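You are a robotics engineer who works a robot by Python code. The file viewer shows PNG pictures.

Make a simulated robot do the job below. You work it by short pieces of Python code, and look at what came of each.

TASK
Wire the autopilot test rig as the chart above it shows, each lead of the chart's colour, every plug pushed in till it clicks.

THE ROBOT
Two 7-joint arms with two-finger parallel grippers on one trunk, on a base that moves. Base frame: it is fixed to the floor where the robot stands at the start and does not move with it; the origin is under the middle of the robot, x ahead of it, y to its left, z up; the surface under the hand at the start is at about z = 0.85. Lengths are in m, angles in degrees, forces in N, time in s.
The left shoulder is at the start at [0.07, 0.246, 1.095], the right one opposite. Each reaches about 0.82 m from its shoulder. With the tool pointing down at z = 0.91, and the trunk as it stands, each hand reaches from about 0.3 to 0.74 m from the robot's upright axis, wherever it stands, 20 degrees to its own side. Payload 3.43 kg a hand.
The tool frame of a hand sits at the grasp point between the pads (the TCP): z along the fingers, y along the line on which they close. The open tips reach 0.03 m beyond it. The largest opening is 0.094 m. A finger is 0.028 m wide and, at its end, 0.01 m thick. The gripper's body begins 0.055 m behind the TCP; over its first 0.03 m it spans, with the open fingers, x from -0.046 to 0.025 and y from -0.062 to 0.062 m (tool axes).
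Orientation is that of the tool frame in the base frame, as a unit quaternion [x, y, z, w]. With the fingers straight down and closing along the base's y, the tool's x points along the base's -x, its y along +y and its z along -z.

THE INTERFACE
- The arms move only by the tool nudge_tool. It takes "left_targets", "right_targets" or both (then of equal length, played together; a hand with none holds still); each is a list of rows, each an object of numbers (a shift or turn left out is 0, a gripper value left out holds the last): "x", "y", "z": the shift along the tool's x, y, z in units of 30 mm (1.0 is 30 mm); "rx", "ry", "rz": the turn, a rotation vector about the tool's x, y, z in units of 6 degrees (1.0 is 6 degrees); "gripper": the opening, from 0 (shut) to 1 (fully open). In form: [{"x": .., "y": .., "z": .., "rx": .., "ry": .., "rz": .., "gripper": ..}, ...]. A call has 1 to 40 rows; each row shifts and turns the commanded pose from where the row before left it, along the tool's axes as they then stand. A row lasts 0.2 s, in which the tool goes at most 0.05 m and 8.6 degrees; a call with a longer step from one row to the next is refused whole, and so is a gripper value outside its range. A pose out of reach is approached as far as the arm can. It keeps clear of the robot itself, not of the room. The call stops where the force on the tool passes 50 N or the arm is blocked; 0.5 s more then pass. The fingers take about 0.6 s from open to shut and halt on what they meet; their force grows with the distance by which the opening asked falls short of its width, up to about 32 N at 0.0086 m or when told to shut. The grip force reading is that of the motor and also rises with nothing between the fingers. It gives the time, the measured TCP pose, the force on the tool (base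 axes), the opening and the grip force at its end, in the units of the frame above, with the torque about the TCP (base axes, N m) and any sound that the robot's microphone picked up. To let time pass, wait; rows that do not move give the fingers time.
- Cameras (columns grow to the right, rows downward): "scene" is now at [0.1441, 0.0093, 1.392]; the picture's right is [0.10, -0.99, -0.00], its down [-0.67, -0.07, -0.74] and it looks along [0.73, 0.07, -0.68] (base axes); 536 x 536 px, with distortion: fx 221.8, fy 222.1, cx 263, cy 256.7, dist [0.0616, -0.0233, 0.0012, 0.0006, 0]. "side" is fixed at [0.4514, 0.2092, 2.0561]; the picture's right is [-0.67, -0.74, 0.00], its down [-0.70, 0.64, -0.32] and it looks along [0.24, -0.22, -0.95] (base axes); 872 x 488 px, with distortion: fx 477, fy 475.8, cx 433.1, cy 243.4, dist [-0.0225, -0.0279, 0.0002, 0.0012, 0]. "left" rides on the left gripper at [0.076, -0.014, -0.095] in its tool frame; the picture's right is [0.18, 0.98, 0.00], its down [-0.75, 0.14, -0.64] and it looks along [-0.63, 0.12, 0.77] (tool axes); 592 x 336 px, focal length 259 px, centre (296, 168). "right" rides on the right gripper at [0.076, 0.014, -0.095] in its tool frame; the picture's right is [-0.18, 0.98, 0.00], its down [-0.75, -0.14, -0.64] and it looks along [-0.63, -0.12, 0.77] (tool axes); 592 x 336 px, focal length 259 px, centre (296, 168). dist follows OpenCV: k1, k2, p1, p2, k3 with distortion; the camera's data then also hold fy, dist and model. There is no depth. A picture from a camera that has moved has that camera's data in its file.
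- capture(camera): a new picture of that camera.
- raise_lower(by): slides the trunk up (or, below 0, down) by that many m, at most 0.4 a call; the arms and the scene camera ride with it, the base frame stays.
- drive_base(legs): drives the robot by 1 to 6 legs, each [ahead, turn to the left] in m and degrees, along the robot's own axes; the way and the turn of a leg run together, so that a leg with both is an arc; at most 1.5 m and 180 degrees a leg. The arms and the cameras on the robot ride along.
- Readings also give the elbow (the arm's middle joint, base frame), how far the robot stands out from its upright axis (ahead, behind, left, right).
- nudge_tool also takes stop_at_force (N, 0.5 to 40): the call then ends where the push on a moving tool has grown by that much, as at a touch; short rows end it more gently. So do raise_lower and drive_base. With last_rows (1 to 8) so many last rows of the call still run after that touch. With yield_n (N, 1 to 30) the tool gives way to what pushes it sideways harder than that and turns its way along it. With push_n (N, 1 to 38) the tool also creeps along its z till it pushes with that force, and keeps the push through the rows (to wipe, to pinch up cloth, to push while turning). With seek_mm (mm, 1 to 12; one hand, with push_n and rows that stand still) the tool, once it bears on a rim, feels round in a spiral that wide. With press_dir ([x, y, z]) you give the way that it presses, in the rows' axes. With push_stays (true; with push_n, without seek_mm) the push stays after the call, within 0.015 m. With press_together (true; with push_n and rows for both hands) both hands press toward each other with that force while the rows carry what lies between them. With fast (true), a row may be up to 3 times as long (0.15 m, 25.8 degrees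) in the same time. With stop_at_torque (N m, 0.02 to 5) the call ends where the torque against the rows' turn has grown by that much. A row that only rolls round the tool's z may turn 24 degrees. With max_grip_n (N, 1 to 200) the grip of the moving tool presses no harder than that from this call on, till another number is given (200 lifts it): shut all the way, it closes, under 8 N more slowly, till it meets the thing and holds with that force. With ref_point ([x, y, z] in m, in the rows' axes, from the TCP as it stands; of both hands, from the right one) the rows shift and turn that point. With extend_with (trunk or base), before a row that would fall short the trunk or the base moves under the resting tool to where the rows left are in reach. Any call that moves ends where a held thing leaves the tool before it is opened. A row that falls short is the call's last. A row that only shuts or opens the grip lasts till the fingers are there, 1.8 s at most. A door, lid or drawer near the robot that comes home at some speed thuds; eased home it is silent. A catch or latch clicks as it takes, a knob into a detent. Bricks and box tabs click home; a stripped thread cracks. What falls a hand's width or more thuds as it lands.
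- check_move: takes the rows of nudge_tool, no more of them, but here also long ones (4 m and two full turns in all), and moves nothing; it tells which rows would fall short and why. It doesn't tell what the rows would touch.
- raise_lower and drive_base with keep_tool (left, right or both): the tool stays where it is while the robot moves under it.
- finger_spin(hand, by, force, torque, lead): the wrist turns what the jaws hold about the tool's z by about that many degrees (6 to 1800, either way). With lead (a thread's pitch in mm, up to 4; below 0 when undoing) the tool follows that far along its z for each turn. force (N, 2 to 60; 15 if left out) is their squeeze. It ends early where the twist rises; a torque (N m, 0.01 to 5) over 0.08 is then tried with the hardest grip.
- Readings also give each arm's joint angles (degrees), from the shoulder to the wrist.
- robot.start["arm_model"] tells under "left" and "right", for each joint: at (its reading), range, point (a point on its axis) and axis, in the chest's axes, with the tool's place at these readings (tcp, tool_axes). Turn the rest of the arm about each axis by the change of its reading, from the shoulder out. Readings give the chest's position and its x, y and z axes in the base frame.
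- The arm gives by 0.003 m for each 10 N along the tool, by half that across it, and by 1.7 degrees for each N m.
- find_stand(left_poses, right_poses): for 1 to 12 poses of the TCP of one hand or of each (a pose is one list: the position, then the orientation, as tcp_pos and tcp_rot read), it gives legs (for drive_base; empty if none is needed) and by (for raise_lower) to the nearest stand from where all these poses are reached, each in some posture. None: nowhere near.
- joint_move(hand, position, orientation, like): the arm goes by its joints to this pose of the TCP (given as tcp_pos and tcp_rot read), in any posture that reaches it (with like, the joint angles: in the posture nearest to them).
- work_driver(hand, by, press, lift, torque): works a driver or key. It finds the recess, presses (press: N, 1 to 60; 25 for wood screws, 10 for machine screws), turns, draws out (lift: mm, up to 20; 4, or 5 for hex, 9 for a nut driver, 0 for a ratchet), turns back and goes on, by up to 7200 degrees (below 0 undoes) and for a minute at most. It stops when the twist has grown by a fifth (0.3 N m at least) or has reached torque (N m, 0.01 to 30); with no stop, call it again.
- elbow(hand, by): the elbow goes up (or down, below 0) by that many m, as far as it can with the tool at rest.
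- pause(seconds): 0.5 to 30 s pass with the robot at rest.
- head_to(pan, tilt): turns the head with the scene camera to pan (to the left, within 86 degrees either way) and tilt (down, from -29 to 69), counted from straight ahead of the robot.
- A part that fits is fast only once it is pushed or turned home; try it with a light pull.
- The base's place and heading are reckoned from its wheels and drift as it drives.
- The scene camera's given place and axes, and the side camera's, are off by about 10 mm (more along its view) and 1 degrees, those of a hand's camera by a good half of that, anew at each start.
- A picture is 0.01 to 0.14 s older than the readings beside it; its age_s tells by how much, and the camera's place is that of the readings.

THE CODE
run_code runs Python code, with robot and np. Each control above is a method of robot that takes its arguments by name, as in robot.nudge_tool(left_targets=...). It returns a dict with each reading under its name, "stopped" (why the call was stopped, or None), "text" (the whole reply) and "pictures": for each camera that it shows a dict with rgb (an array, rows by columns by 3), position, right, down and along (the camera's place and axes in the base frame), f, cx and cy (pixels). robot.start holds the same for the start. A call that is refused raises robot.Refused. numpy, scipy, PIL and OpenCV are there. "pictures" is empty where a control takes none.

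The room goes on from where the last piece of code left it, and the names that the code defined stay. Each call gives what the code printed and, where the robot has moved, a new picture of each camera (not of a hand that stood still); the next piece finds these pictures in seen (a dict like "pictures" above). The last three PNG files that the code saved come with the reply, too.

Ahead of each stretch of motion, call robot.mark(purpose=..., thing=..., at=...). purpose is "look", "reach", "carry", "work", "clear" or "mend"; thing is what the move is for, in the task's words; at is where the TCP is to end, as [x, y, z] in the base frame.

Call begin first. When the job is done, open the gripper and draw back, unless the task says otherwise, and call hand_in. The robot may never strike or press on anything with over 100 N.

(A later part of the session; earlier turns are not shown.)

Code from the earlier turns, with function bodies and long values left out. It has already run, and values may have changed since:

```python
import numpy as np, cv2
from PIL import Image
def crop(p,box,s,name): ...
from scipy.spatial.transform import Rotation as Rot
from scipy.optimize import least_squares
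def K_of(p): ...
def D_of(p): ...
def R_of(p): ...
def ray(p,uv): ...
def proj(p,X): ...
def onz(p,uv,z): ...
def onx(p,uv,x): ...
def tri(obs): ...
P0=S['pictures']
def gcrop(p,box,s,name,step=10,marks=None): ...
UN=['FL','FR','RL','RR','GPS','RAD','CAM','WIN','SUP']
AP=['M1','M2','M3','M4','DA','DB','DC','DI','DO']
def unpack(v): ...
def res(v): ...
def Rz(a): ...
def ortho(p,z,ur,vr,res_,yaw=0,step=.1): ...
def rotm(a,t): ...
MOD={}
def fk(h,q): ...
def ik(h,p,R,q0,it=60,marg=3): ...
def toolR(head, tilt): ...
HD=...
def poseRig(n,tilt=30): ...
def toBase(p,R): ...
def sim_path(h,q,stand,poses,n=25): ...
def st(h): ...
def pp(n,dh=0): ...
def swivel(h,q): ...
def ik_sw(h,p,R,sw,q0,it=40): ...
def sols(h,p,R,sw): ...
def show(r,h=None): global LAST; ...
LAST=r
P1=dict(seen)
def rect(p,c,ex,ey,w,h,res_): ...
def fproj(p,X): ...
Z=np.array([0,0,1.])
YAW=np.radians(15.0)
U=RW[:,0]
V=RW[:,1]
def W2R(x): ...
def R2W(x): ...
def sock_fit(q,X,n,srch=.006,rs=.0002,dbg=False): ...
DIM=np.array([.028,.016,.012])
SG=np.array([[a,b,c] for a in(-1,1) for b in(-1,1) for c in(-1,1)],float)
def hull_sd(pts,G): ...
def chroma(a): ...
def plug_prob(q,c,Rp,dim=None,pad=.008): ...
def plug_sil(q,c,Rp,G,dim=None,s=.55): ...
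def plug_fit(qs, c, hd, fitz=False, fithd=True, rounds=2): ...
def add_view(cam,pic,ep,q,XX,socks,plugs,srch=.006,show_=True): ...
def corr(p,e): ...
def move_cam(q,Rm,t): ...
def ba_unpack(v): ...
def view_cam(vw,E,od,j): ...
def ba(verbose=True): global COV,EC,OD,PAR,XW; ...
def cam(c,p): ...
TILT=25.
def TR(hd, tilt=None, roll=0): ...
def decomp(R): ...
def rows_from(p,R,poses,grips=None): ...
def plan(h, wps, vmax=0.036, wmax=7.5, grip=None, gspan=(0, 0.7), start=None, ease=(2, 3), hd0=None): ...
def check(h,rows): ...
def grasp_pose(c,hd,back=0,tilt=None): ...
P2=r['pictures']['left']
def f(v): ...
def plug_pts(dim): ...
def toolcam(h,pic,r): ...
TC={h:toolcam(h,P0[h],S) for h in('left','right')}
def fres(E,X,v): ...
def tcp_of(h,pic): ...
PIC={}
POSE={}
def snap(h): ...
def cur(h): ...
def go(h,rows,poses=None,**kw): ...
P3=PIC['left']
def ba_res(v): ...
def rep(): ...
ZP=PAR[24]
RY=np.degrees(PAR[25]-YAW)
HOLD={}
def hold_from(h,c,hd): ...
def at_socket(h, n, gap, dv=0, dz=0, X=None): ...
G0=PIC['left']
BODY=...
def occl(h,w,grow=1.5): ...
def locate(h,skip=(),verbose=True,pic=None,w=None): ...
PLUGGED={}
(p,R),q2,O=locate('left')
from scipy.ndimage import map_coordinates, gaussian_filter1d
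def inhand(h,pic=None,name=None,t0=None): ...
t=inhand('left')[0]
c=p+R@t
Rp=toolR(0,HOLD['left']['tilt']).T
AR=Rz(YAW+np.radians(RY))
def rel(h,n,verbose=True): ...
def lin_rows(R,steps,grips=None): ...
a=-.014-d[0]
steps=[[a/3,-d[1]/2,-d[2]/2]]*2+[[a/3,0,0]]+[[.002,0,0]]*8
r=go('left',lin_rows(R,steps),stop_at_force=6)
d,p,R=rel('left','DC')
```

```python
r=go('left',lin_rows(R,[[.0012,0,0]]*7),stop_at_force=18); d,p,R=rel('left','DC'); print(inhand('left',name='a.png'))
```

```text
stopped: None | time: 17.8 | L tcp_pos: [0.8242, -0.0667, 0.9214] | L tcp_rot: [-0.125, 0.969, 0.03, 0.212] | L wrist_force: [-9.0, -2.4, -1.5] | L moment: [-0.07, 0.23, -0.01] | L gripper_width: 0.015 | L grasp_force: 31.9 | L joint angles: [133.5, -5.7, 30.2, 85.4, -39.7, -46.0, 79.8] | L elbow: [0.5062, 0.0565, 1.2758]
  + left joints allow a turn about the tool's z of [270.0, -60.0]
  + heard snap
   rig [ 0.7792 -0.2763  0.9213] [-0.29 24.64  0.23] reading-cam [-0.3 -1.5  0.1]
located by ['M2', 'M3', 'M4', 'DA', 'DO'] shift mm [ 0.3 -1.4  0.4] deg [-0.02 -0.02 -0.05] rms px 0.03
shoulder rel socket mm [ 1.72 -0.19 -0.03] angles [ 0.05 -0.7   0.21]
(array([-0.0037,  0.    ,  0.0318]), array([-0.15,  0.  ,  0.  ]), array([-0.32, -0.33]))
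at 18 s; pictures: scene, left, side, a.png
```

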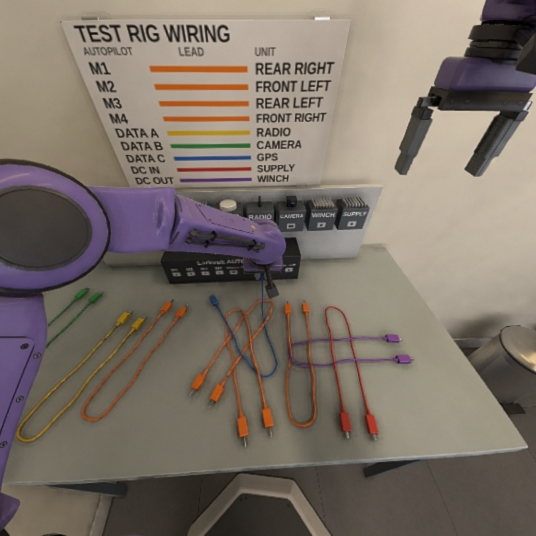

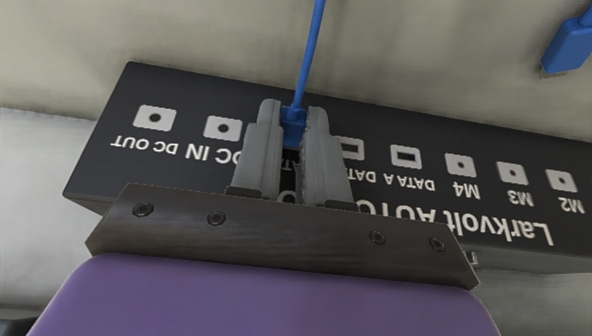

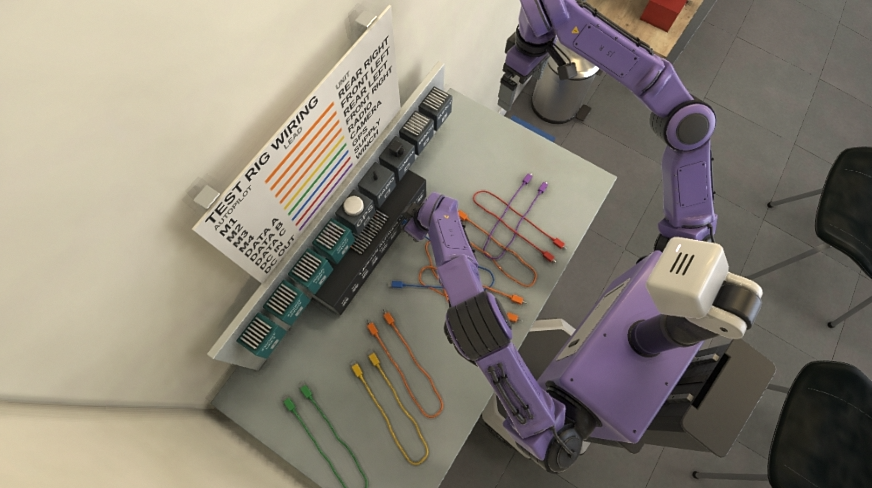

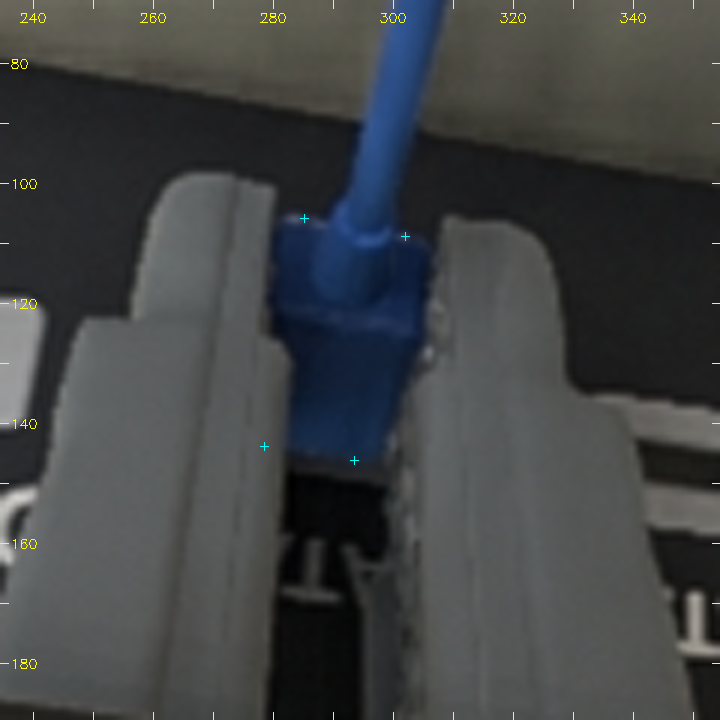

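```python
PLUGGED['DC']='B2'
OPEN=.32
def leave_to(h,wps,back=.05,hd0=None,vmax=.04,purpose='reach',thing='',at=None,dry=False,grip=None):
    p,R=cur(h); a=decomp(R)
    rows,poses=plan(h,[(W2R(p-back*R[:,2]-U*.004),a[0],a[1])]+wps,vmax=vmax,hd0=hd0,grip=grip,gspan=(.3,.9))
    if grip is not None:
        for i,r_ in enumerate(rows):
            if 'gripper' in r_: r_['gripper']=round(max(OPEN,r_['gripper']),3)
    txt=check(h,rows[:40]); print(len(rows),txt)
    if dry or 'every row' not in txt: return None
    robot.mark(purpose='clear',thing='plug in its socket',at=list(p-back*R[:,2]))
    r=robot.nudge_tool(**{h+'_targets':[dict(gripper=OPEN,**{k:v for k,v in lin_rows(R,[[-.0012,0,0]])[0].items()})]})
    robot.mark(purpose=purpose,thing=thing,at=list(poses[-1][0] if at is None else at))
    return go(h,rows,poses)
def see_plug(h,c,hd,name='a.png',fitz=False):
    (p,R),q,O=locate(h)
    c=np.r_[c[:2],ZP]; c2,hd2,e=plug_fit([q],c,hd,rounds=3)
    print('plug',W2R(c2),round(hd2,1),'err',round(e,3),'moved mm',(W2R(c2-c)*1000).round(1))
    uv=fproj(q,c2)[0].astype(int); x0,y0=max(uv[0]-70,0),max(uv[1]-60,0)
    if name: gcrop(PIC[h],(x0,y0,x0+140,y0+120),6,name,marks=fproj(q,c2+(SG*DIM/2)@Rz(YAW+np.radians(hd2)).T))
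    POSE[h]=(p,R); return c2,hd2
c,hd,e=plug_fit([cam('scene',P1['scene']),cam('side',P0['side']),cam('left',P0['left'])],XW['Y2'],HD['Y2']); print(W2R(c),hd,e)
pg=grasp_pose(c,hd,.06)
r=leave_to('left',[(np.array([.69,-.12,.985]),-10,TILT),(pg,hd,TILT)],thing='yellow lead plug',at=R2W(grasp_pose(c,hd)))
c,hd=see_plug('left',c,hd)
```

```text
[0.6768 0.0486 0.8564] -24.064883027366967 0.16561788480251483
13 every row is in reach
stopped: None | time: 22.4 | L tcp_pos: [0.6057, 0.2304, 0.9384] | L tcp_rot: [0.078, 0.972, -0.016, 0.223] | L wrist_force: [0.1, -0.5, 0.2] | L moment: [0.03, 0.04, 0.01] | L gripper_width: 0.0299 | L grasp_force: 0.1 | L joint angles: [154.7, 113.1, 36.1, 134.1, -73.6, -103.3, 46.0] | L elbow: [0.2244, 0.3425, 0.9975]
  + left joints allow a turn about the tool's z of [220.0, -130.0]
   rig [0.6456 0.0663 0.9383] [-24.03  25.67   0.28] reading-cam [-0.9 -0.5  0.1]
   off aim mm [ 5.2  1.4 -1.1] [0.03 0.67 0.28]
located by ['CAM', 'DO'] shift mm [-0.2 -0.1  0.5] deg [-0.25 -0.05 -0.08] rms px 0.02
plug [0.6768 0.0509 0.8564] -25.3 err 0.071 moved mm [0.  2.3 0. ]
at 22 s; pictures: scene, left, side, a.png
```

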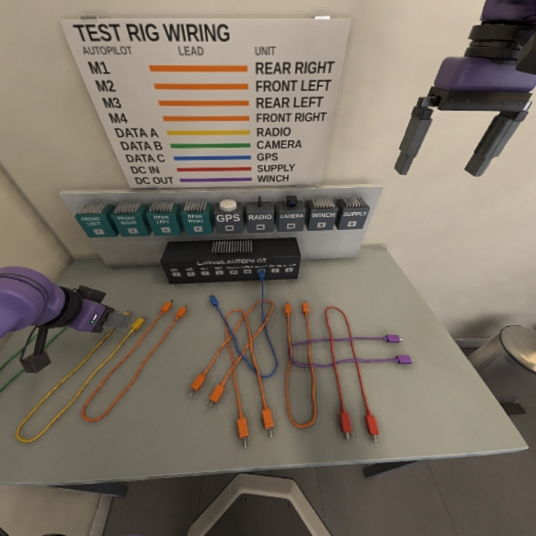

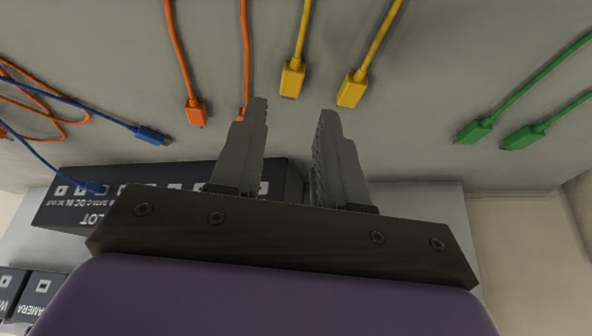

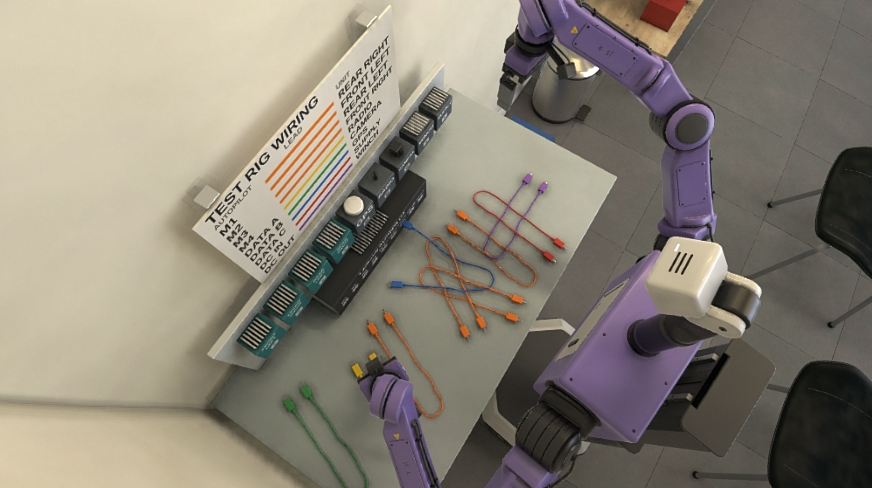

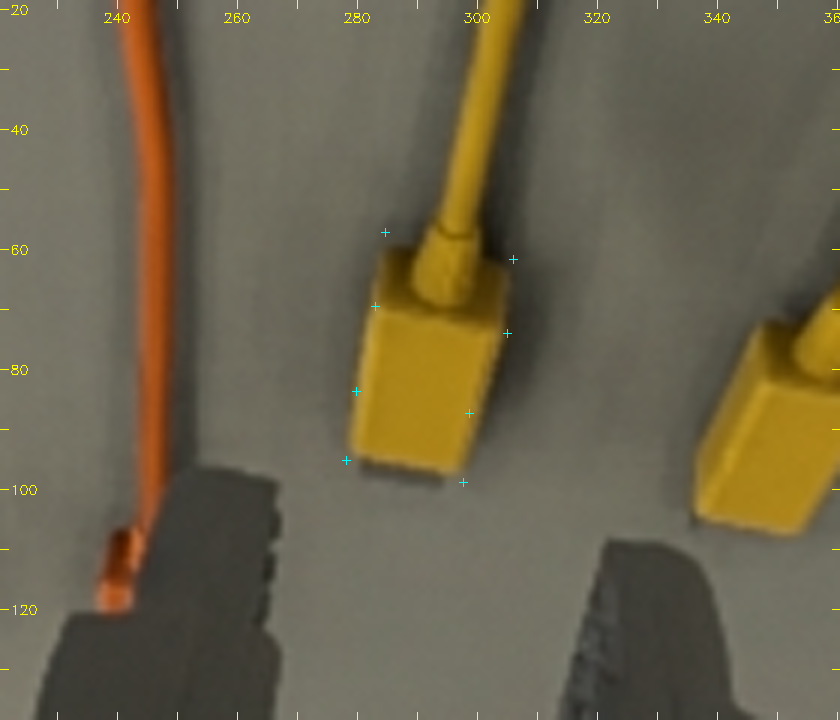

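```python
def chest():
    return np.array(LAST['chest position']),Rot.from_matrix(np.array(LAST['chest axes']).T).as_matrix()
def simq(h,q,poses,W=None,sub=4,p0=None):
    o,Rc=chest(); out=[]; q=np.array(q,float); W=np.ones(7) if W is None else np.array(W,float)
    P,Rr,_,_=fk(h,q); prev=(o+Rc@P,Rc@Rr)
    for p1,R1 in poses:
        dv=Rot.from_matrix(R1@prev[1].T).as_rotvec()
        for s in np.linspace(0,1,sub+1)[1:]:
            pt=Rc.T@(prev[0]+(p1-prev[0])*s-o); Rt=Rc.T@Rot.from_rotvec(dv*s).as_matrix()@prev[1]
            for k in range(3):
                P,Rr,pts,axs=fk(h,q); e=np.r_[pt-P,.25*Rot.from_matrix(Rt@Rr.T).as_rotvec()]
                J=np.vstack([np.cross(axs,P-pts).T,.25*axs.T])*W
                q=q+W*np.degrees(J.T@np.linalg.solve(J@J.T+1e-6*np.eye(6),e))
        prev=(p1,R1); out.append(q.copy())
    return np.array(out)
def elb(h,q):
    o,Rc=chest(); return W2R(o+Rc@fk(h,q)[2][3])
qa=[133.5,-5.7,30.2,85.4,-39.7,-46.0,79.8]; st_=(R2W([.7792,-.2763,.9213]),TR(-.3,24.6))
_,ps=plan('left',[(W2R(st_[0]-.05*st_[1][:,2]),0,25),(np.array([.69,-.12,.985]),-10,TILT),(np.array([.6456,.0663,.9383]),-24,TILT)],start=st_,vmax=.04)
Q=simq('left',qa,ps); print(Q.round(0)); print(elb('left',Q[-1]),swivel('left',Q[-1]),'real',swivel('left',LAST['left_joint angles']),W2R(LAST['left_elbow']),swivel('left',qa))
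st_=(np.array([0.7556,0.0036,1.2209]),TR(-8.2,0))
_,ps=plan('left',[(np.array([.695,-.2,1.07]),10,13),(np.array([.7197,-.2,.939]),29,TILT)],start=st_)
print(simq('left',MOD['left']['at'],ps)[-1].round(0),'real [151.3,-14.2,21.1,102.6,-22.1,-45.2,99.8]')
rows,poses=plan('left',[(grasp_pose(c,hd),hd,TILT)],vmax=.02)
print(robot.check_move(left_targets=rows))
```

```text
[[136.  -5.  31.  88. -39. -47.  80.]
 [141.  -4.  33.  90. -37. -49.  81.]
 [147.   0.  32. 100. -39. -47.  80.]
 [151.   6.  30. 108. -42. -44.  78.]
 [156.  12.  28. 115. -46. -41.  74.]
 [160.  18.  24. 121. -50. -40.  70.]
 [164.  25.  19. 126. -53. -40.  65.]
 [169.  33.  13. 130. -57. -40.  59.]
 [174.  40.   4. 133. -60. -41.  52.]
 [181.  46.  -5. 135. -62. -42.  43.]
 [188.  51. -15. 135. -63. -43.  34.]
 [192.  53. -22. 134. -63. -43.  28.]
 [194.  53. -25. 134. -62. -43.  24.]]
[0.3062 0.2384 1.2605] 53.958080877810424 real 112.37239251806136 [0.3054 0.2728 0.9975] 17.805300478475946
[154. -22.  16. 103.  -9. -40.  88.] real [151.3,-14.2,21.1,102.6,-22.1,-45.2,99.8]
{'stopped': None, 'text': 'every row is in reach', 'every row is in reach': '', 'pictures': {}}
at 22 s; pictures: scene, side
```

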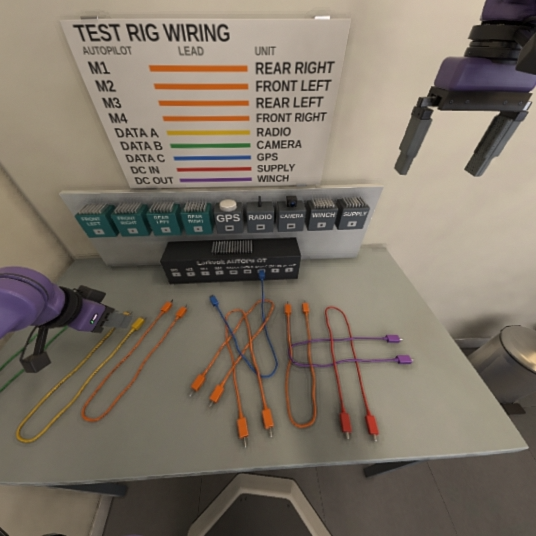

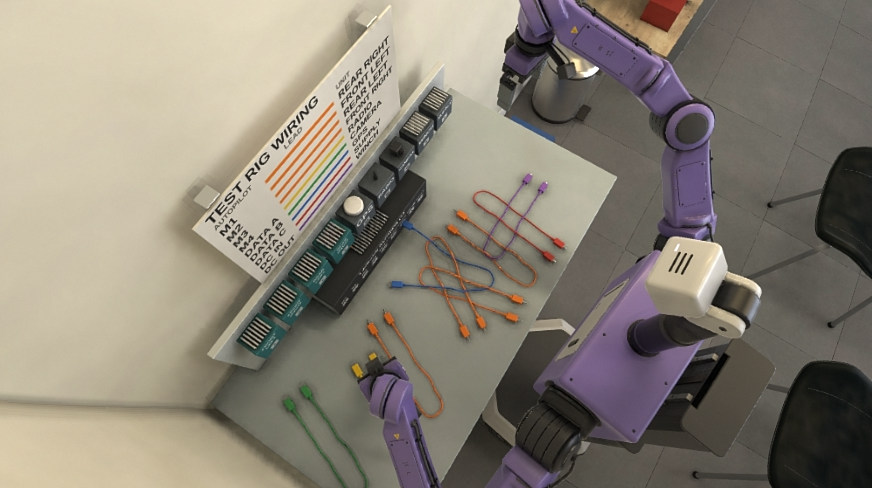

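```python
def simq(h,q,poses,sub=4,soft=22,hard=8):
    o,Rc=chest(); out=[]; q=np.array(q,float); rg=MOD[h]['rng']
    P,Rr,_,_=fk(h,q); prev=(o+Rc@P,Rc@Rr)
    for p1,R1 in poses:
        dv=Rot.from_matrix(R1@prev[1].T).as_rotvec()
        for s in np.linspace(0,1,sub+1)[1:]:
            pt=Rc.T@(prev[0]+(p1-prev[0])*s-o); Rt=Rc.T@Rot.from_rotvec(dv*s).as_matrix()@prev[1]
            for k in range(3):
                P,Rr,pts,axs=fk(h,q); e=np.r_[pt-P,.25*Rot.from_matrix(Rt@Rr.T).as_rotvec()]
                J0=np.vstack([np.cross(axs,P-pts).T,.25*axs.T]); W=np.ones(7)
                for _ in range(2):
                    J=J0*W; dq=W*np.degrees(J.T@np.linalg.solve(J@J.T+1e-6*np.eye(6),e))
                    m=np.where(dq>0,rg[:,1]-q,q-rg[:,0]); W=np.minimum(W,np.clip((m-hard)/(soft-hard),.02,1))
                q=q+dq
        prev=(p1,R1); out.append(q.copy())
    return np.array(out)
st_=(R2W([.7792,-.2763,.9213]),TR(-.3,24.6))
_,ps=plan('left',[(W2R(st_[0]-.05*st_[1][:,2]),0,25),(np.array([.69,-.12,.985]),-10,TILT),(np.array([.6456,.0663,.9383]),-24,TILT)],start=st_,vmax=.04)
print(simq('left',qa,ps)[-1].round(0),LAST['left_joint angles'])
def preview(h,poses,q=None,every=3):
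    Q=simq(h,LAST[h+'_joint angles'] if q is None else q,poses)
    for i in sorted(set(list(range(0,len(Q),every))+[len(Q)-1])): print('  ',i,Q[i].round(0),elb(h,Q[i]).round(3),round(swivel(h,Q[i])))
    return Q[-1]
rows,poses=plan('left',[(grasp_pose(c,hd),hd,TILT)],vmax=.02); q1=preview('left',poses)
w=at_socket('left','DA',.03); p=W2R(poses[-1][0])
_,ps=plan('left',[(p+[0.005,-.01,.035],hd+2,TILT),(np.array([.71,-.11,.935]),-8,TILT),w],start=poses[-1]); q2=preview('left',ps,q1,2)
```

```text
[ 156.  113.   35.  134.  -73. -105.   47.] [154.7, 113.1, 36.1, 134.1, -73.6, -103.3, 46.0]
   0 [ 155.  113.   35.  134.  -75. -102.   45.] [0.305 0.272 0.996] 112
   3 [156. 111.  25. 130. -83. -92.  41.] [0.313 0.273 1.002] 108
   4 [156. 110.  24. 130. -84. -91.  40.] [0.314 0.274 1.004] 107
   0 [156. 108.  25. 130. -82. -91.  42.] [0.319 0.276 1.014] 106
   2 [157.  86.  23. 130. -79. -78.  56.] [0.366 0.278 1.116] 86
   4 [146.  61.  30. 128. -79. -64.  73.] [0.427 0.227 1.21 ] 65
   6 [139.  43.  38. 121. -76. -60.  87.] [0.475 0.159 1.249] 54
   8 [133.  30.  42. 111. -73. -60.  96.] [0.509 0.094 1.257] 48
   10 [130.  24.  44. 106. -71. -60.  99.] [0.522 0.065 1.254] 46
at 22 s; pictures: none, as the robot has not moved
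```

```python
FOFF=np.array([-.003,0,.0014])
def pick(h,c,hd,tilt=None):
    tilt=TILT if tilt is None else tilt
    a=decomp(cur(h)[1])[0]; hd=hd+360*np.round((a-hd)/360)
    rows,poses=plan(h,[(grasp_pose(c,hd,0,tilt),hd,tilt)],vmax=.02)
    r=go(h,rows,poses)
    if r['stopped']: return False
    (p,R),q,O=locate(h); c2,hd2,e=plug_fit([q],c,hd); off=(p+.03*R[:,2]-c2)@Rz(YAW+np.radians(hd2))*1000
    print('fingertips in plug frame mm',off.round(1),'turn',round((decomp(R)[0]-hd2+180)%360-180,1),'err',round(e,2),'force',r[h+'_wrist_force'])
    zs=[p[2],r[h+'_tcp_pos'][2]]; PRE[h]=PIC[h]
    if abs(off[1])>3.5 or not(-7.5<off[0]<0.5) or not(-1<off[2]<4): print('NOT CLOSING'); POSE[h]=(p,R); return False
    r=go(h,[dict(gripper=0)])
    (p2,R2),q,O=locate(h); POSE[h]=(p2,R2); CLOSED[h]=PIC[h]
    tl=(decomp(R)[1]+decomp(R2)[1])/2; z=(p[2]+p2[2])/2 if O else np.mean(zs+[p2[2],r[h+'_tcp_pos'][2]])
    pm=np.r_[(p+p2)[:2]/2,z]; t=(np.r_[c2[:2],ZP]-pm)@TR(decomp(R2)[0],tl); t[1]=0; HOLD[h]=dict(t=t,tilt=tl)
    o=inhand(h); print('inhand',o); 
    if not np.isnan(o[0]).any(): HOLD[h]['t']=o[0]
    print('HOLD',HOLD[h],'plug frame',HOLD[h]['t']@toolR(0,tl).T*1000)
    return .013<r[h+'_gripper_width']<.0175
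PRE={}; CLOSED={}
def carry(h,n,via,thing,lift=(0,0,.035),hd0=None,gap=.03,vmax=.033,dh=0):
    p,R=cur(h); a=decomp(R); 
    if hd0 is not None: a[0]+=360*np.round((hd0-a[0])/360)
    rows,poses=plan(h,[(W2R(p)+lift,a[0]+dh,a[1])]+via+[at_socket(h,n,gap)],vmax=vmax,hd0=hd0)
    txt=check(h,rows[:40]); print(len(rows),txt); preview(h,poses,every=5)
    if 'every row' not in txt: return False
    robot.mark(purpose='carry',thing=thing,at=list(R2W(at_socket(h,n,0)[0])))
    r=go(h,rows,poses); print('inhand',inhand(h)); rel(h,n)
    a=gcrop(CLOSED[h],(220,60,380,200),5,None); b=gcrop(PIC[h],(220,60,380,200),5,None,marks=fproj(cam(h,PIC[h]),XW[n]))
    Image.fromarray(np.hstack([a,b])).save('a.png'); return True
if pick('left',c,hd): carry('left','DA',[(np.array([.71,-.11,.935]),-8,TILT)],'yellow lead plug to DATA A',lift=(.003,-.008,.035))
```

```text
stopped: None | time: 24.0 | L tcp_pos: [0.6231, 0.2254, 0.8839] | L tcp_rot: [0.087, 0.973, -0.014, 0.215] | L wrist_force: [-1.5, -0.6, 0.2] | L moment: [0.02, 0.0, 0.0] | L gripper_width: 0.0299 | L grasp_force: 0.0 | L joint angles: [151.3, 108.2, 27.0, 130.6, -84.8, -88.1, 40.3] | L elbow: [0.2285, 0.3454, 1.0175]
  + left joints allow a turn about the tool's z of [210.0, -130.0]
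   rig [0.6611 0.059  0.8855] [-25.24  24.88   0.47] reading-cam [-0.9 -2.6 -1.6]
   off aim mm [-1.6  1.4  0.5] [ 0.06 -0.12  0.47]
located by ['DO'] shift mm [-0.1 -0.  -0.5] deg [ 0.18  0.04 -0.05] rms px 0.03
fingertips in plug frame mm [-6.  -0.1  1.4] turn -0.5 err 0.09 force [-1.5, -0.6, 0.2]
stopped: None | time: 24.6 | L tcp_pos: [0.6231, 0.2255, 0.8838] | L tcp_rot: [0.087, 0.973, -0.015, 0.215] | L wrist_force: [0.2, 0.1, -0.4] | L moment: [0.02, -0.01, 0.01] | L gripper_width: 0.0148 | L grasp_force: 32.3 | L joint angles: [151.3, 108.2, 27.0, 130.6, -84.8, -88.1, 40.2] | L elbow: [0.2285, 0.3454, 1.0175]
  + left_mean force [0.02, 0.15, 0.18]
  + right_mean force [-0.24, -0.72, -0.31]
  + left joints allow a turn about the tool's z of [210.0, -130.0]
   rig [0.6612 0.0591 0.8854] [-25.23  24.9    0.44] reading-cam [-1.  -2.5 -1.6]
located by ['DO'] shift mm [-0.2 -0.  -0.5] deg [ 0.18  0.04 -0.06] rms px 0.03
inhand (array([-0.0059,  0.    ,  0.0342]), array([ 1.19,  0.  , -0.  ]), array([0.09, 0.11]))
HOLD {'t': array([-0.0059,  0.    ,  0.0342]), 'tilt': np.float64(24.770599125654975)} plug frame [ 19.7025   0.     -28.6099]
12 every row is in reach
   0 [152. 107.  29. 130. -82. -90.  41.] [0.315 0.279 1.022] 104
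   5 [143.  58.  34. 127. -79. -64.  76.] [0.437 0.218 1.215] 64
   10 [130.  26.  44. 107. -71. -61.  98.] [0.519 0.077 1.253] 48
   11 [129.  25.  45. 106. -71. -61.  99.] [0.523 0.068 1.251] 47
stopped: None | time: 27.6 | L tcp_pos: [0.7719, 0.0055, 0.9227] | L tcp_rot: [-0.121, 0.969, 0.023, 0.214] | L wrist_force: [-0.5, 0.3, -0.1] | L moment: [0.01, 0.02, -0.02] | L gripper_width: 0.0149 | L grasp_force: 32.0 | L joint angles: [129.1, 24.7, 44.9, 105.5, -70.5, -61.0, 97.9] | L elbow: [0.4853, 0.2012, 1.2505]
  + left joints allow a turn about the tool's z of [270.0, -130.0]
   rig [ 0.7467 -0.1939  0.9219] [-0.76 24.76 -0.37] reading-cam [ 0.3 -0.5  0.8]
   off aim mm [ 1.2 -1.  -1. ] [-0.37 -0.01 -0.37]
inhand (array([-0.0063,  0.    ,  0.0344]), array([ 0.41,  0.  , -0.  ]), array([0.01, 0.01]))
located by ['M1', 'M2', 'M3', 'DI', 'DO'] shift mm [-0.3 -0.5  0.6] deg [-0.05 -0.02 -0.03] rms px 0.02
shoulder rel socket mm [-29.09  -1.84  -0.47] angles [-0.4   0.   -0.42]
at 28 s; pictures: scene, left, side, a.png
```

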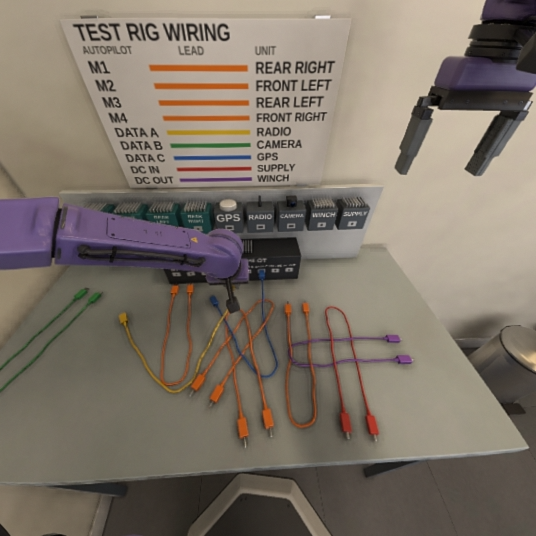

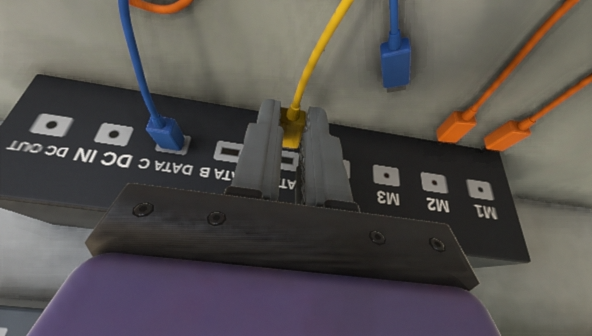

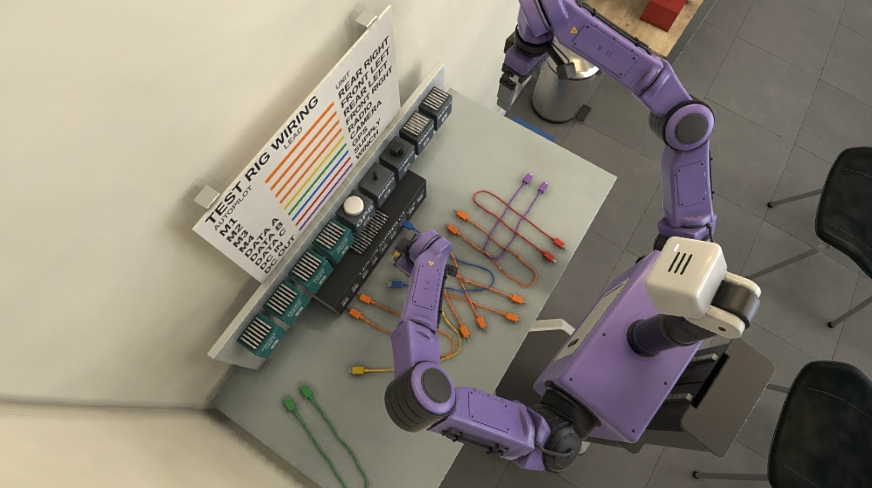

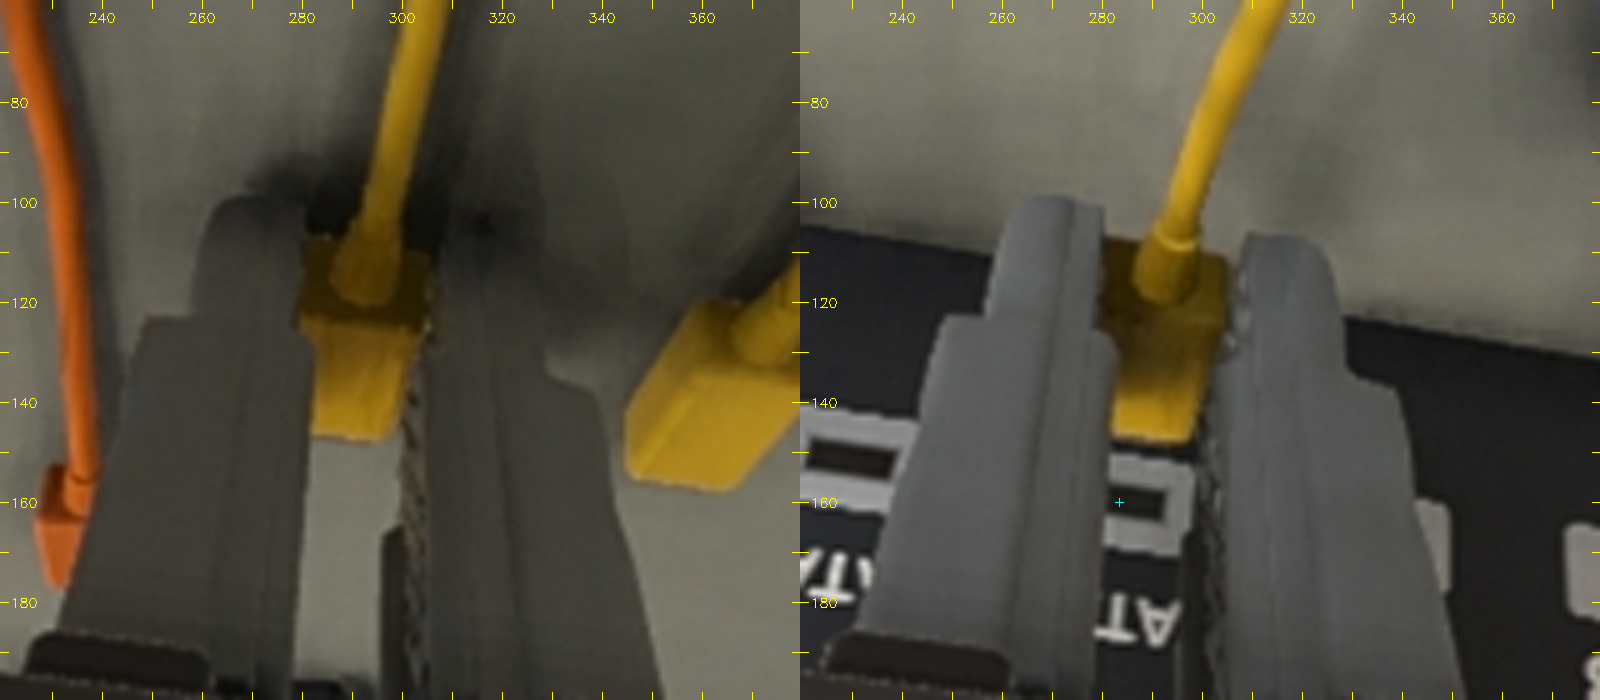

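```python
def insert(h,n,thing,dz=0,dv=0,lim=5,tip=.010):
    d,p,R=rel(h,n,False); H=HOLD[h]; c0=p+R@H['t']; R1=TR(RY,H['tilt']); dr=Rot.from_matrix(R1@R.T).as_rotvec()
    g1=-(tip+.004); L=g1-d[0]; k=max(2,int(np.ceil(L/.005))); poses=[]
    for i in range(1,k+1):
        f=min(1,i/max(1,k-1)); cc=c0+AR@np.array([L*i/k,(dv-d[1])*f,(dz-d[2])*f]); Ri=Rot.from_rotvec(dr*f).as_matrix()@R; poses.append((cc-Ri@H['t'],Ri))
    m=int(np.ceil((-.004-g1)/.0025))
    for i in range(1,m+1): poses.append((poses[k-1][0]+AR[:,0]*(-.004-g1)*i/m,R1))
    robot.mark(purpose='work',thing=thing,at=list(p-AR@d))
    r=go(h,rows_from(p,R,poses),stop_at_force=lim); d,p,R=rel(h,n); o=inhand(h); print('inhand',o)
    if d[0]<-.0065 or (not np.isnan(o[1][0]) and abs(o[1][0])>1.5): print('NOT IN'); return False
    return home(h,n,d,R)
def home(h,n,d,R,over=.0055,lim=20):
    L=over-d[0]; k=int(np.ceil(L/.0016))
    r=go(h,lin_rows(R,[[L/k,0,0]]*k),stop_at_force=lim); d,p,R=rel(h,n); print('inhand',inhand(h,name='a.png'))
    ok='snap' in str(r.get('heard','')) or 'click' in str(r.get('heard',''))
    if ok: PLUGGED[n]=True
    print('CLICKED' if ok else 'no click'); return ok
HOLD['left']['t']=inhand('left')[0]
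ok=insert('left','DA','yellow lead plug into DATA A',dz=.0002)
```

```text
stopped: None | time: 29.4 | L tcp_pos: [0.7926, 0.011, 0.923] | L tcp_rot: [-0.125, 0.969, 0.029, 0.211] | L wrist_force: [-3.6, -0.4, -1.4] | L moment: [-0.03, 0.13, 0.02] | L gripper_width: 0.0149 | L grasp_force: 31.9 | L joint angles: [127.0, 23.3, 45.2, 99.6, -67.7, -61.5, 93.6] | L elbow: [0.4988, 0.193, 1.2434]
  + left joints allow a turn about the tool's z of [270.0, -130.0]
   rig [ 0.7695 -0.1939  0.9228] [-0.36 24.48  0.1 ] reading-cam [-1.1 -0.7  0.2]
located by ['M1', 'M2', 'M3', 'DI'] shift mm [-0.2  0.   0.8] deg [ 0.02 -0.01  0.  ] rms px 0.03
shoulder rel socket mm [-5.86 -0.69  0.69] angles [ 0.03 -0.28  0.12]
inhand (array([-0.0059,  0.    ,  0.0342]), array([-0.42,  0.  ,  0.  ]), array([0.28, 0.29]))
stopped: None | time: 31.4 | L tcp_pos: [0.8001, 0.0139, 0.9231] | L tcp_rot: [-0.125, 0.97, 0.028, 0.205] | L wrist_force: [-9.2, -1.5, -4.0] | L moment: [-0.09, 0.41, 0.01] | L gripper_width: 0.0149 | L grasp_force: 32.5 | L joint angles: [125.9, 22.9, 45.4, 97.1, -66.2, -61.8, 91.2] | L elbow: [0.4981, 0.1949, 1.2416]
  + left joints allow a turn about the tool's z of [270.0, -130.0]
  + heard snap
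   rig [ 0.7784 -0.1929  0.9226] [-0.29 23.79  0.24] reading-cam [-2.  -0.8  0.5]
located by ['M1', 'M2', 'M3', 'DI'] shift mm [-0.7 -0.5  0.5] deg [-0.04  0.   -0.1 ] rms px 0.02
shoulder rel socket mm [ 2.23 -0.11 -0.16] angles [ 0.   -0.98  0.19]
inhand (array([-0.0054,  0.    ,  0.034 ]), array([-0.96,  0.  , -0.  ]), array([-0.03, -0.02]))
CLICKED
at 31 s; pictures: scene, left, side, a.png
```

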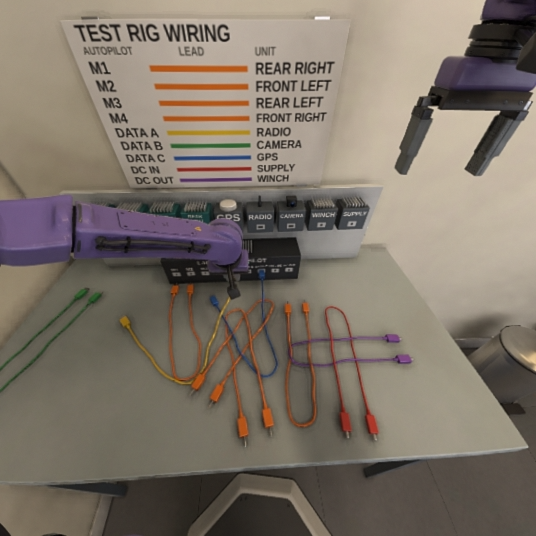

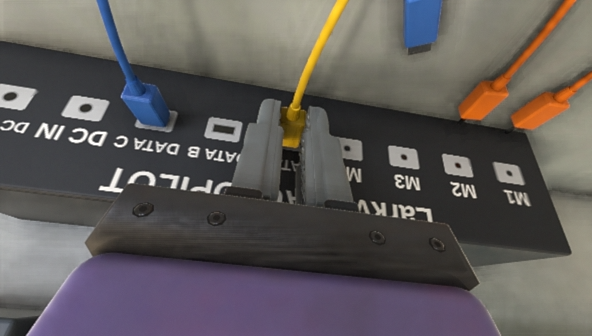

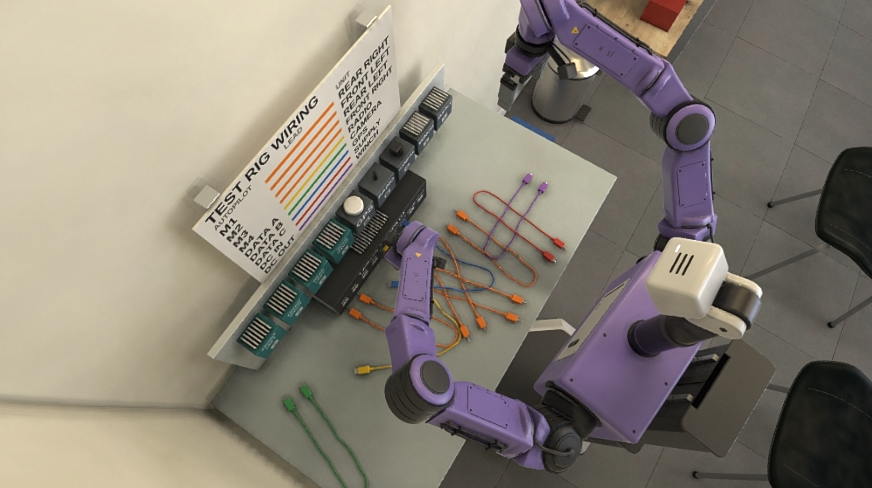

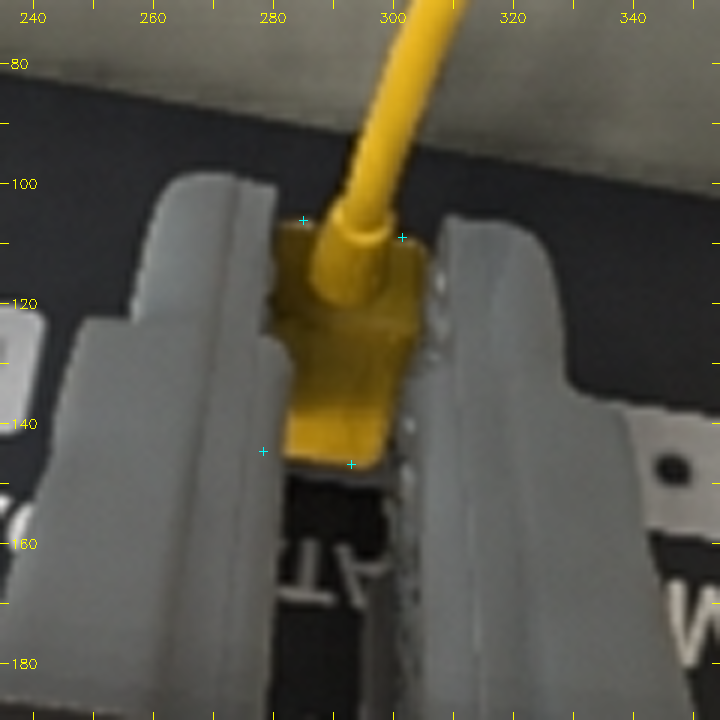

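```python
def top(c='scene',name='b.png',ur=(.38,.86),vr=(-.72,.38),res_=.00075,pic=None):
    p=pic or robot.capture(camera=c)['pictures'][c]; q=cam(c,p)
    Image.fromarray(ortho(q,ZP-.002,ur,vr,res_,YAW)).save(name); return q
qs=top(); qd=top('side','c.png')
gcrop(P2,(280,0,430,60),9,'a.png')
```

```text
at 31 s; pictures: b.png, c.png, a.png
```

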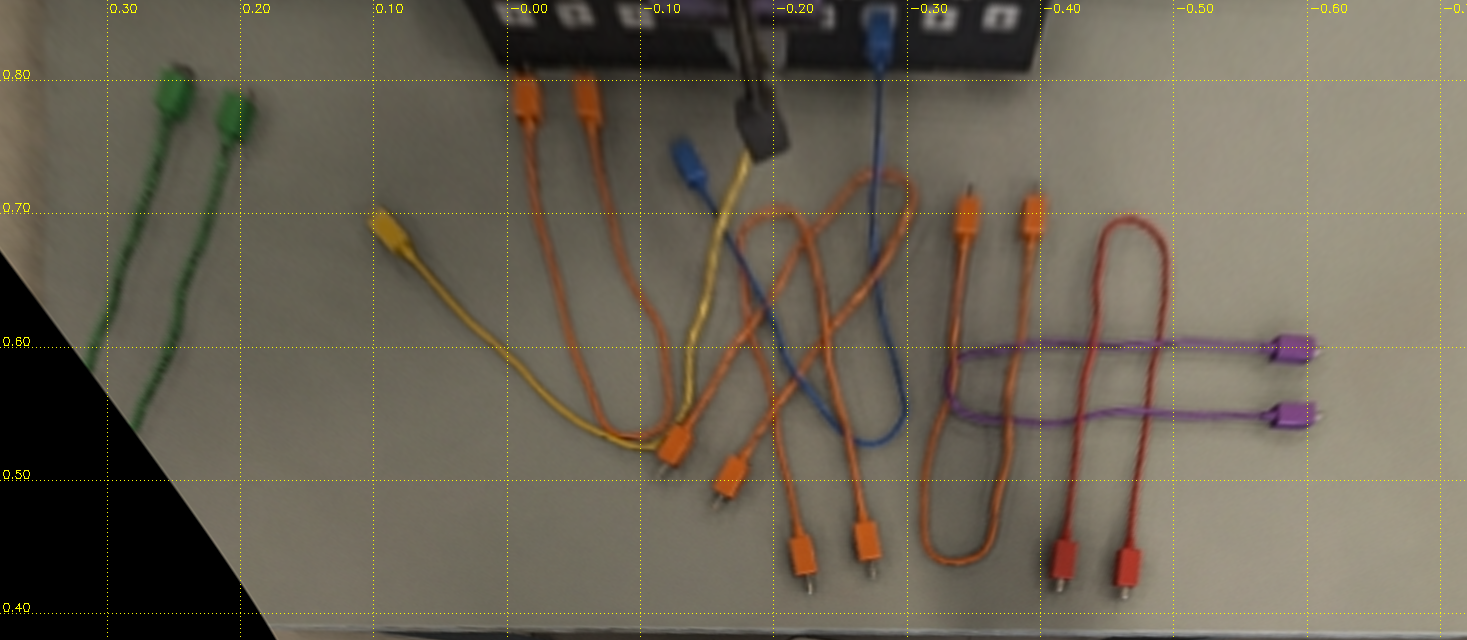

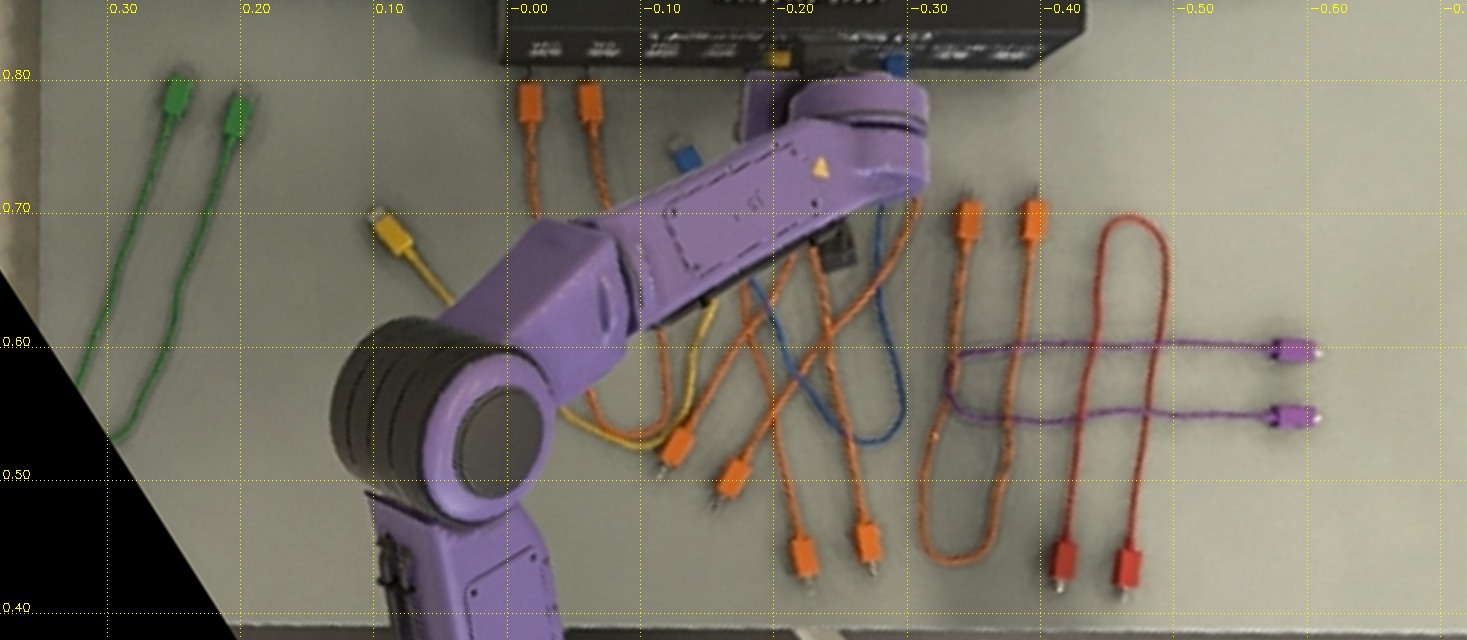

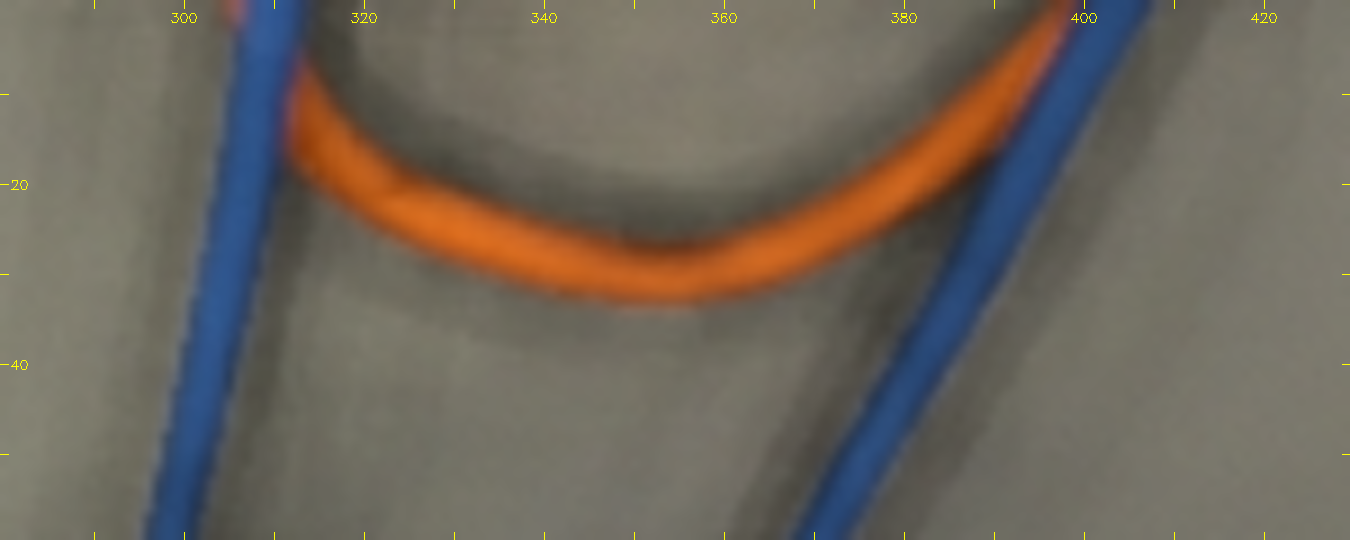

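```python
def release(h):
    p,R=cur(h); robot.mark(purpose='clear',thing='plug in its socket',at=list(p-.05*R[:,2]))
    r=robot.nudge_tool(**{h+'_targets':[dict(gripper=OPEN,**lin_rows(R,[[-.0015,0,0]])[0])]}); show(r,h); snap(h)
def travel(h,wps,thing,at=None,back=.05,hd0=None,vmax=.04,purpose='reach',grip=None,dry=False,force=False):
    p,R=cur(h); a=decomp(R)
    if hd0 is not None: a[0]+=360*np.round((hd0-a[0])/360)
    first=[(W2R(p-back*R[:,2]-U*.003),a[0],a[1])] if back else []
    rows,poses=plan(h,first+wps,vmax=vmax,hd0=hd0,grip=grip)
    txt=check(h,rows[:40]); print(len(rows),txt); preview(h,poses,every=5)
    if dry or ('every row' not in txt and not force): return None
    robot.mark(purpose=purpose,thing=thing,at=list(poses[-1][0] if at is None else at))
    return go(h,rows,poses)
c,hd,e=plug_fit([qs,cam('left',PIC['left'])],XW['B1'],HD['B1']); print(W2R(c),hd,e)
release('left')
pg=grasp_pose(c,hd)+Rz(np.radians(hd))@[-.018,0,.062]
r=travel('left',[(pg,hd,TILT)],'blue lead, second plug',at=R2W(grasp_pose(c,hd)),back=.04,vmax=.03)
c,hd=see_plug('left',c,hd)
```

```text
[ 0.7352 -0.137   0.8564] 29.19253434831546 0.059716610302119714
stopped: None | time: 32.5 | L tcp_pos: [0.8047, 0.0142, 0.9235] | L tcp_rot: [-0.128, 0.969, 0.028, 0.209] | L wrist_force: [-0.3, -1.3, 0.1] | L moment: [-0.03, -0.02, 0.02] | L gripper_width: 0.0296 | L grasp_force: 0.1 | L joint angles: [126.2, 22.6, 45.2, 97.1, -66.6, -61.7, 92.1] | L elbow: [0.4983, 0.1938, 1.2435]
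  + left joints allow a turn about the tool's z of [270.0, -130.0]
8 every row is in reach
   0 [128.  23.  46.  98. -65. -63.  92.] [0.527 0.061 1.245] 47
   5 [141.  20.  39. 111. -58. -68. 122.] [0.49  0.055 1.294] 38
   7 [142.  19.  38. 112. -57. -69. 128.] [0.487 0.049 1.299] 36
stopped: None | time: 34.4 | L tcp_pos: [0.7218, 0.0339, 0.9482] | L tcp_rot: [-0.366, 0.904, 0.08, 0.203] | L wrist_force: [0.5, 0.4, 1.0] | L moment: [-0.01, -0.01, -0.01] | L gripper_width: 0.0296 | L grasp_force: 0.0 | L joint angles: [141.3, 19.6, 38.1, 112.0, -57.5, -69.2, 127.9] | L elbow: [0.4611, 0.1748, 1.2974]
  + left joints allow a turn about the tool's z of [320.0, -80.0]
   rig [ 0.7064 -0.1537  0.9491] [29.13 25.23 -0.26] reading-cam [-0.5 -0.4 -0.9]
   off aim mm [ 0.6 -0.3  2.1] [-0.07  0.23 -0.26]
located by ['DB'] shift mm [-0.2  0.2 -0.4] deg [0.03 0.04 0.  ] rms px 0.01
plug [ 0.7348 -0.1373  0.8564] 28.6 err 0.059 moved mm [-0.5 -0.3  0. ]
at 34 s; pictures: scene, left, side, a.png
```

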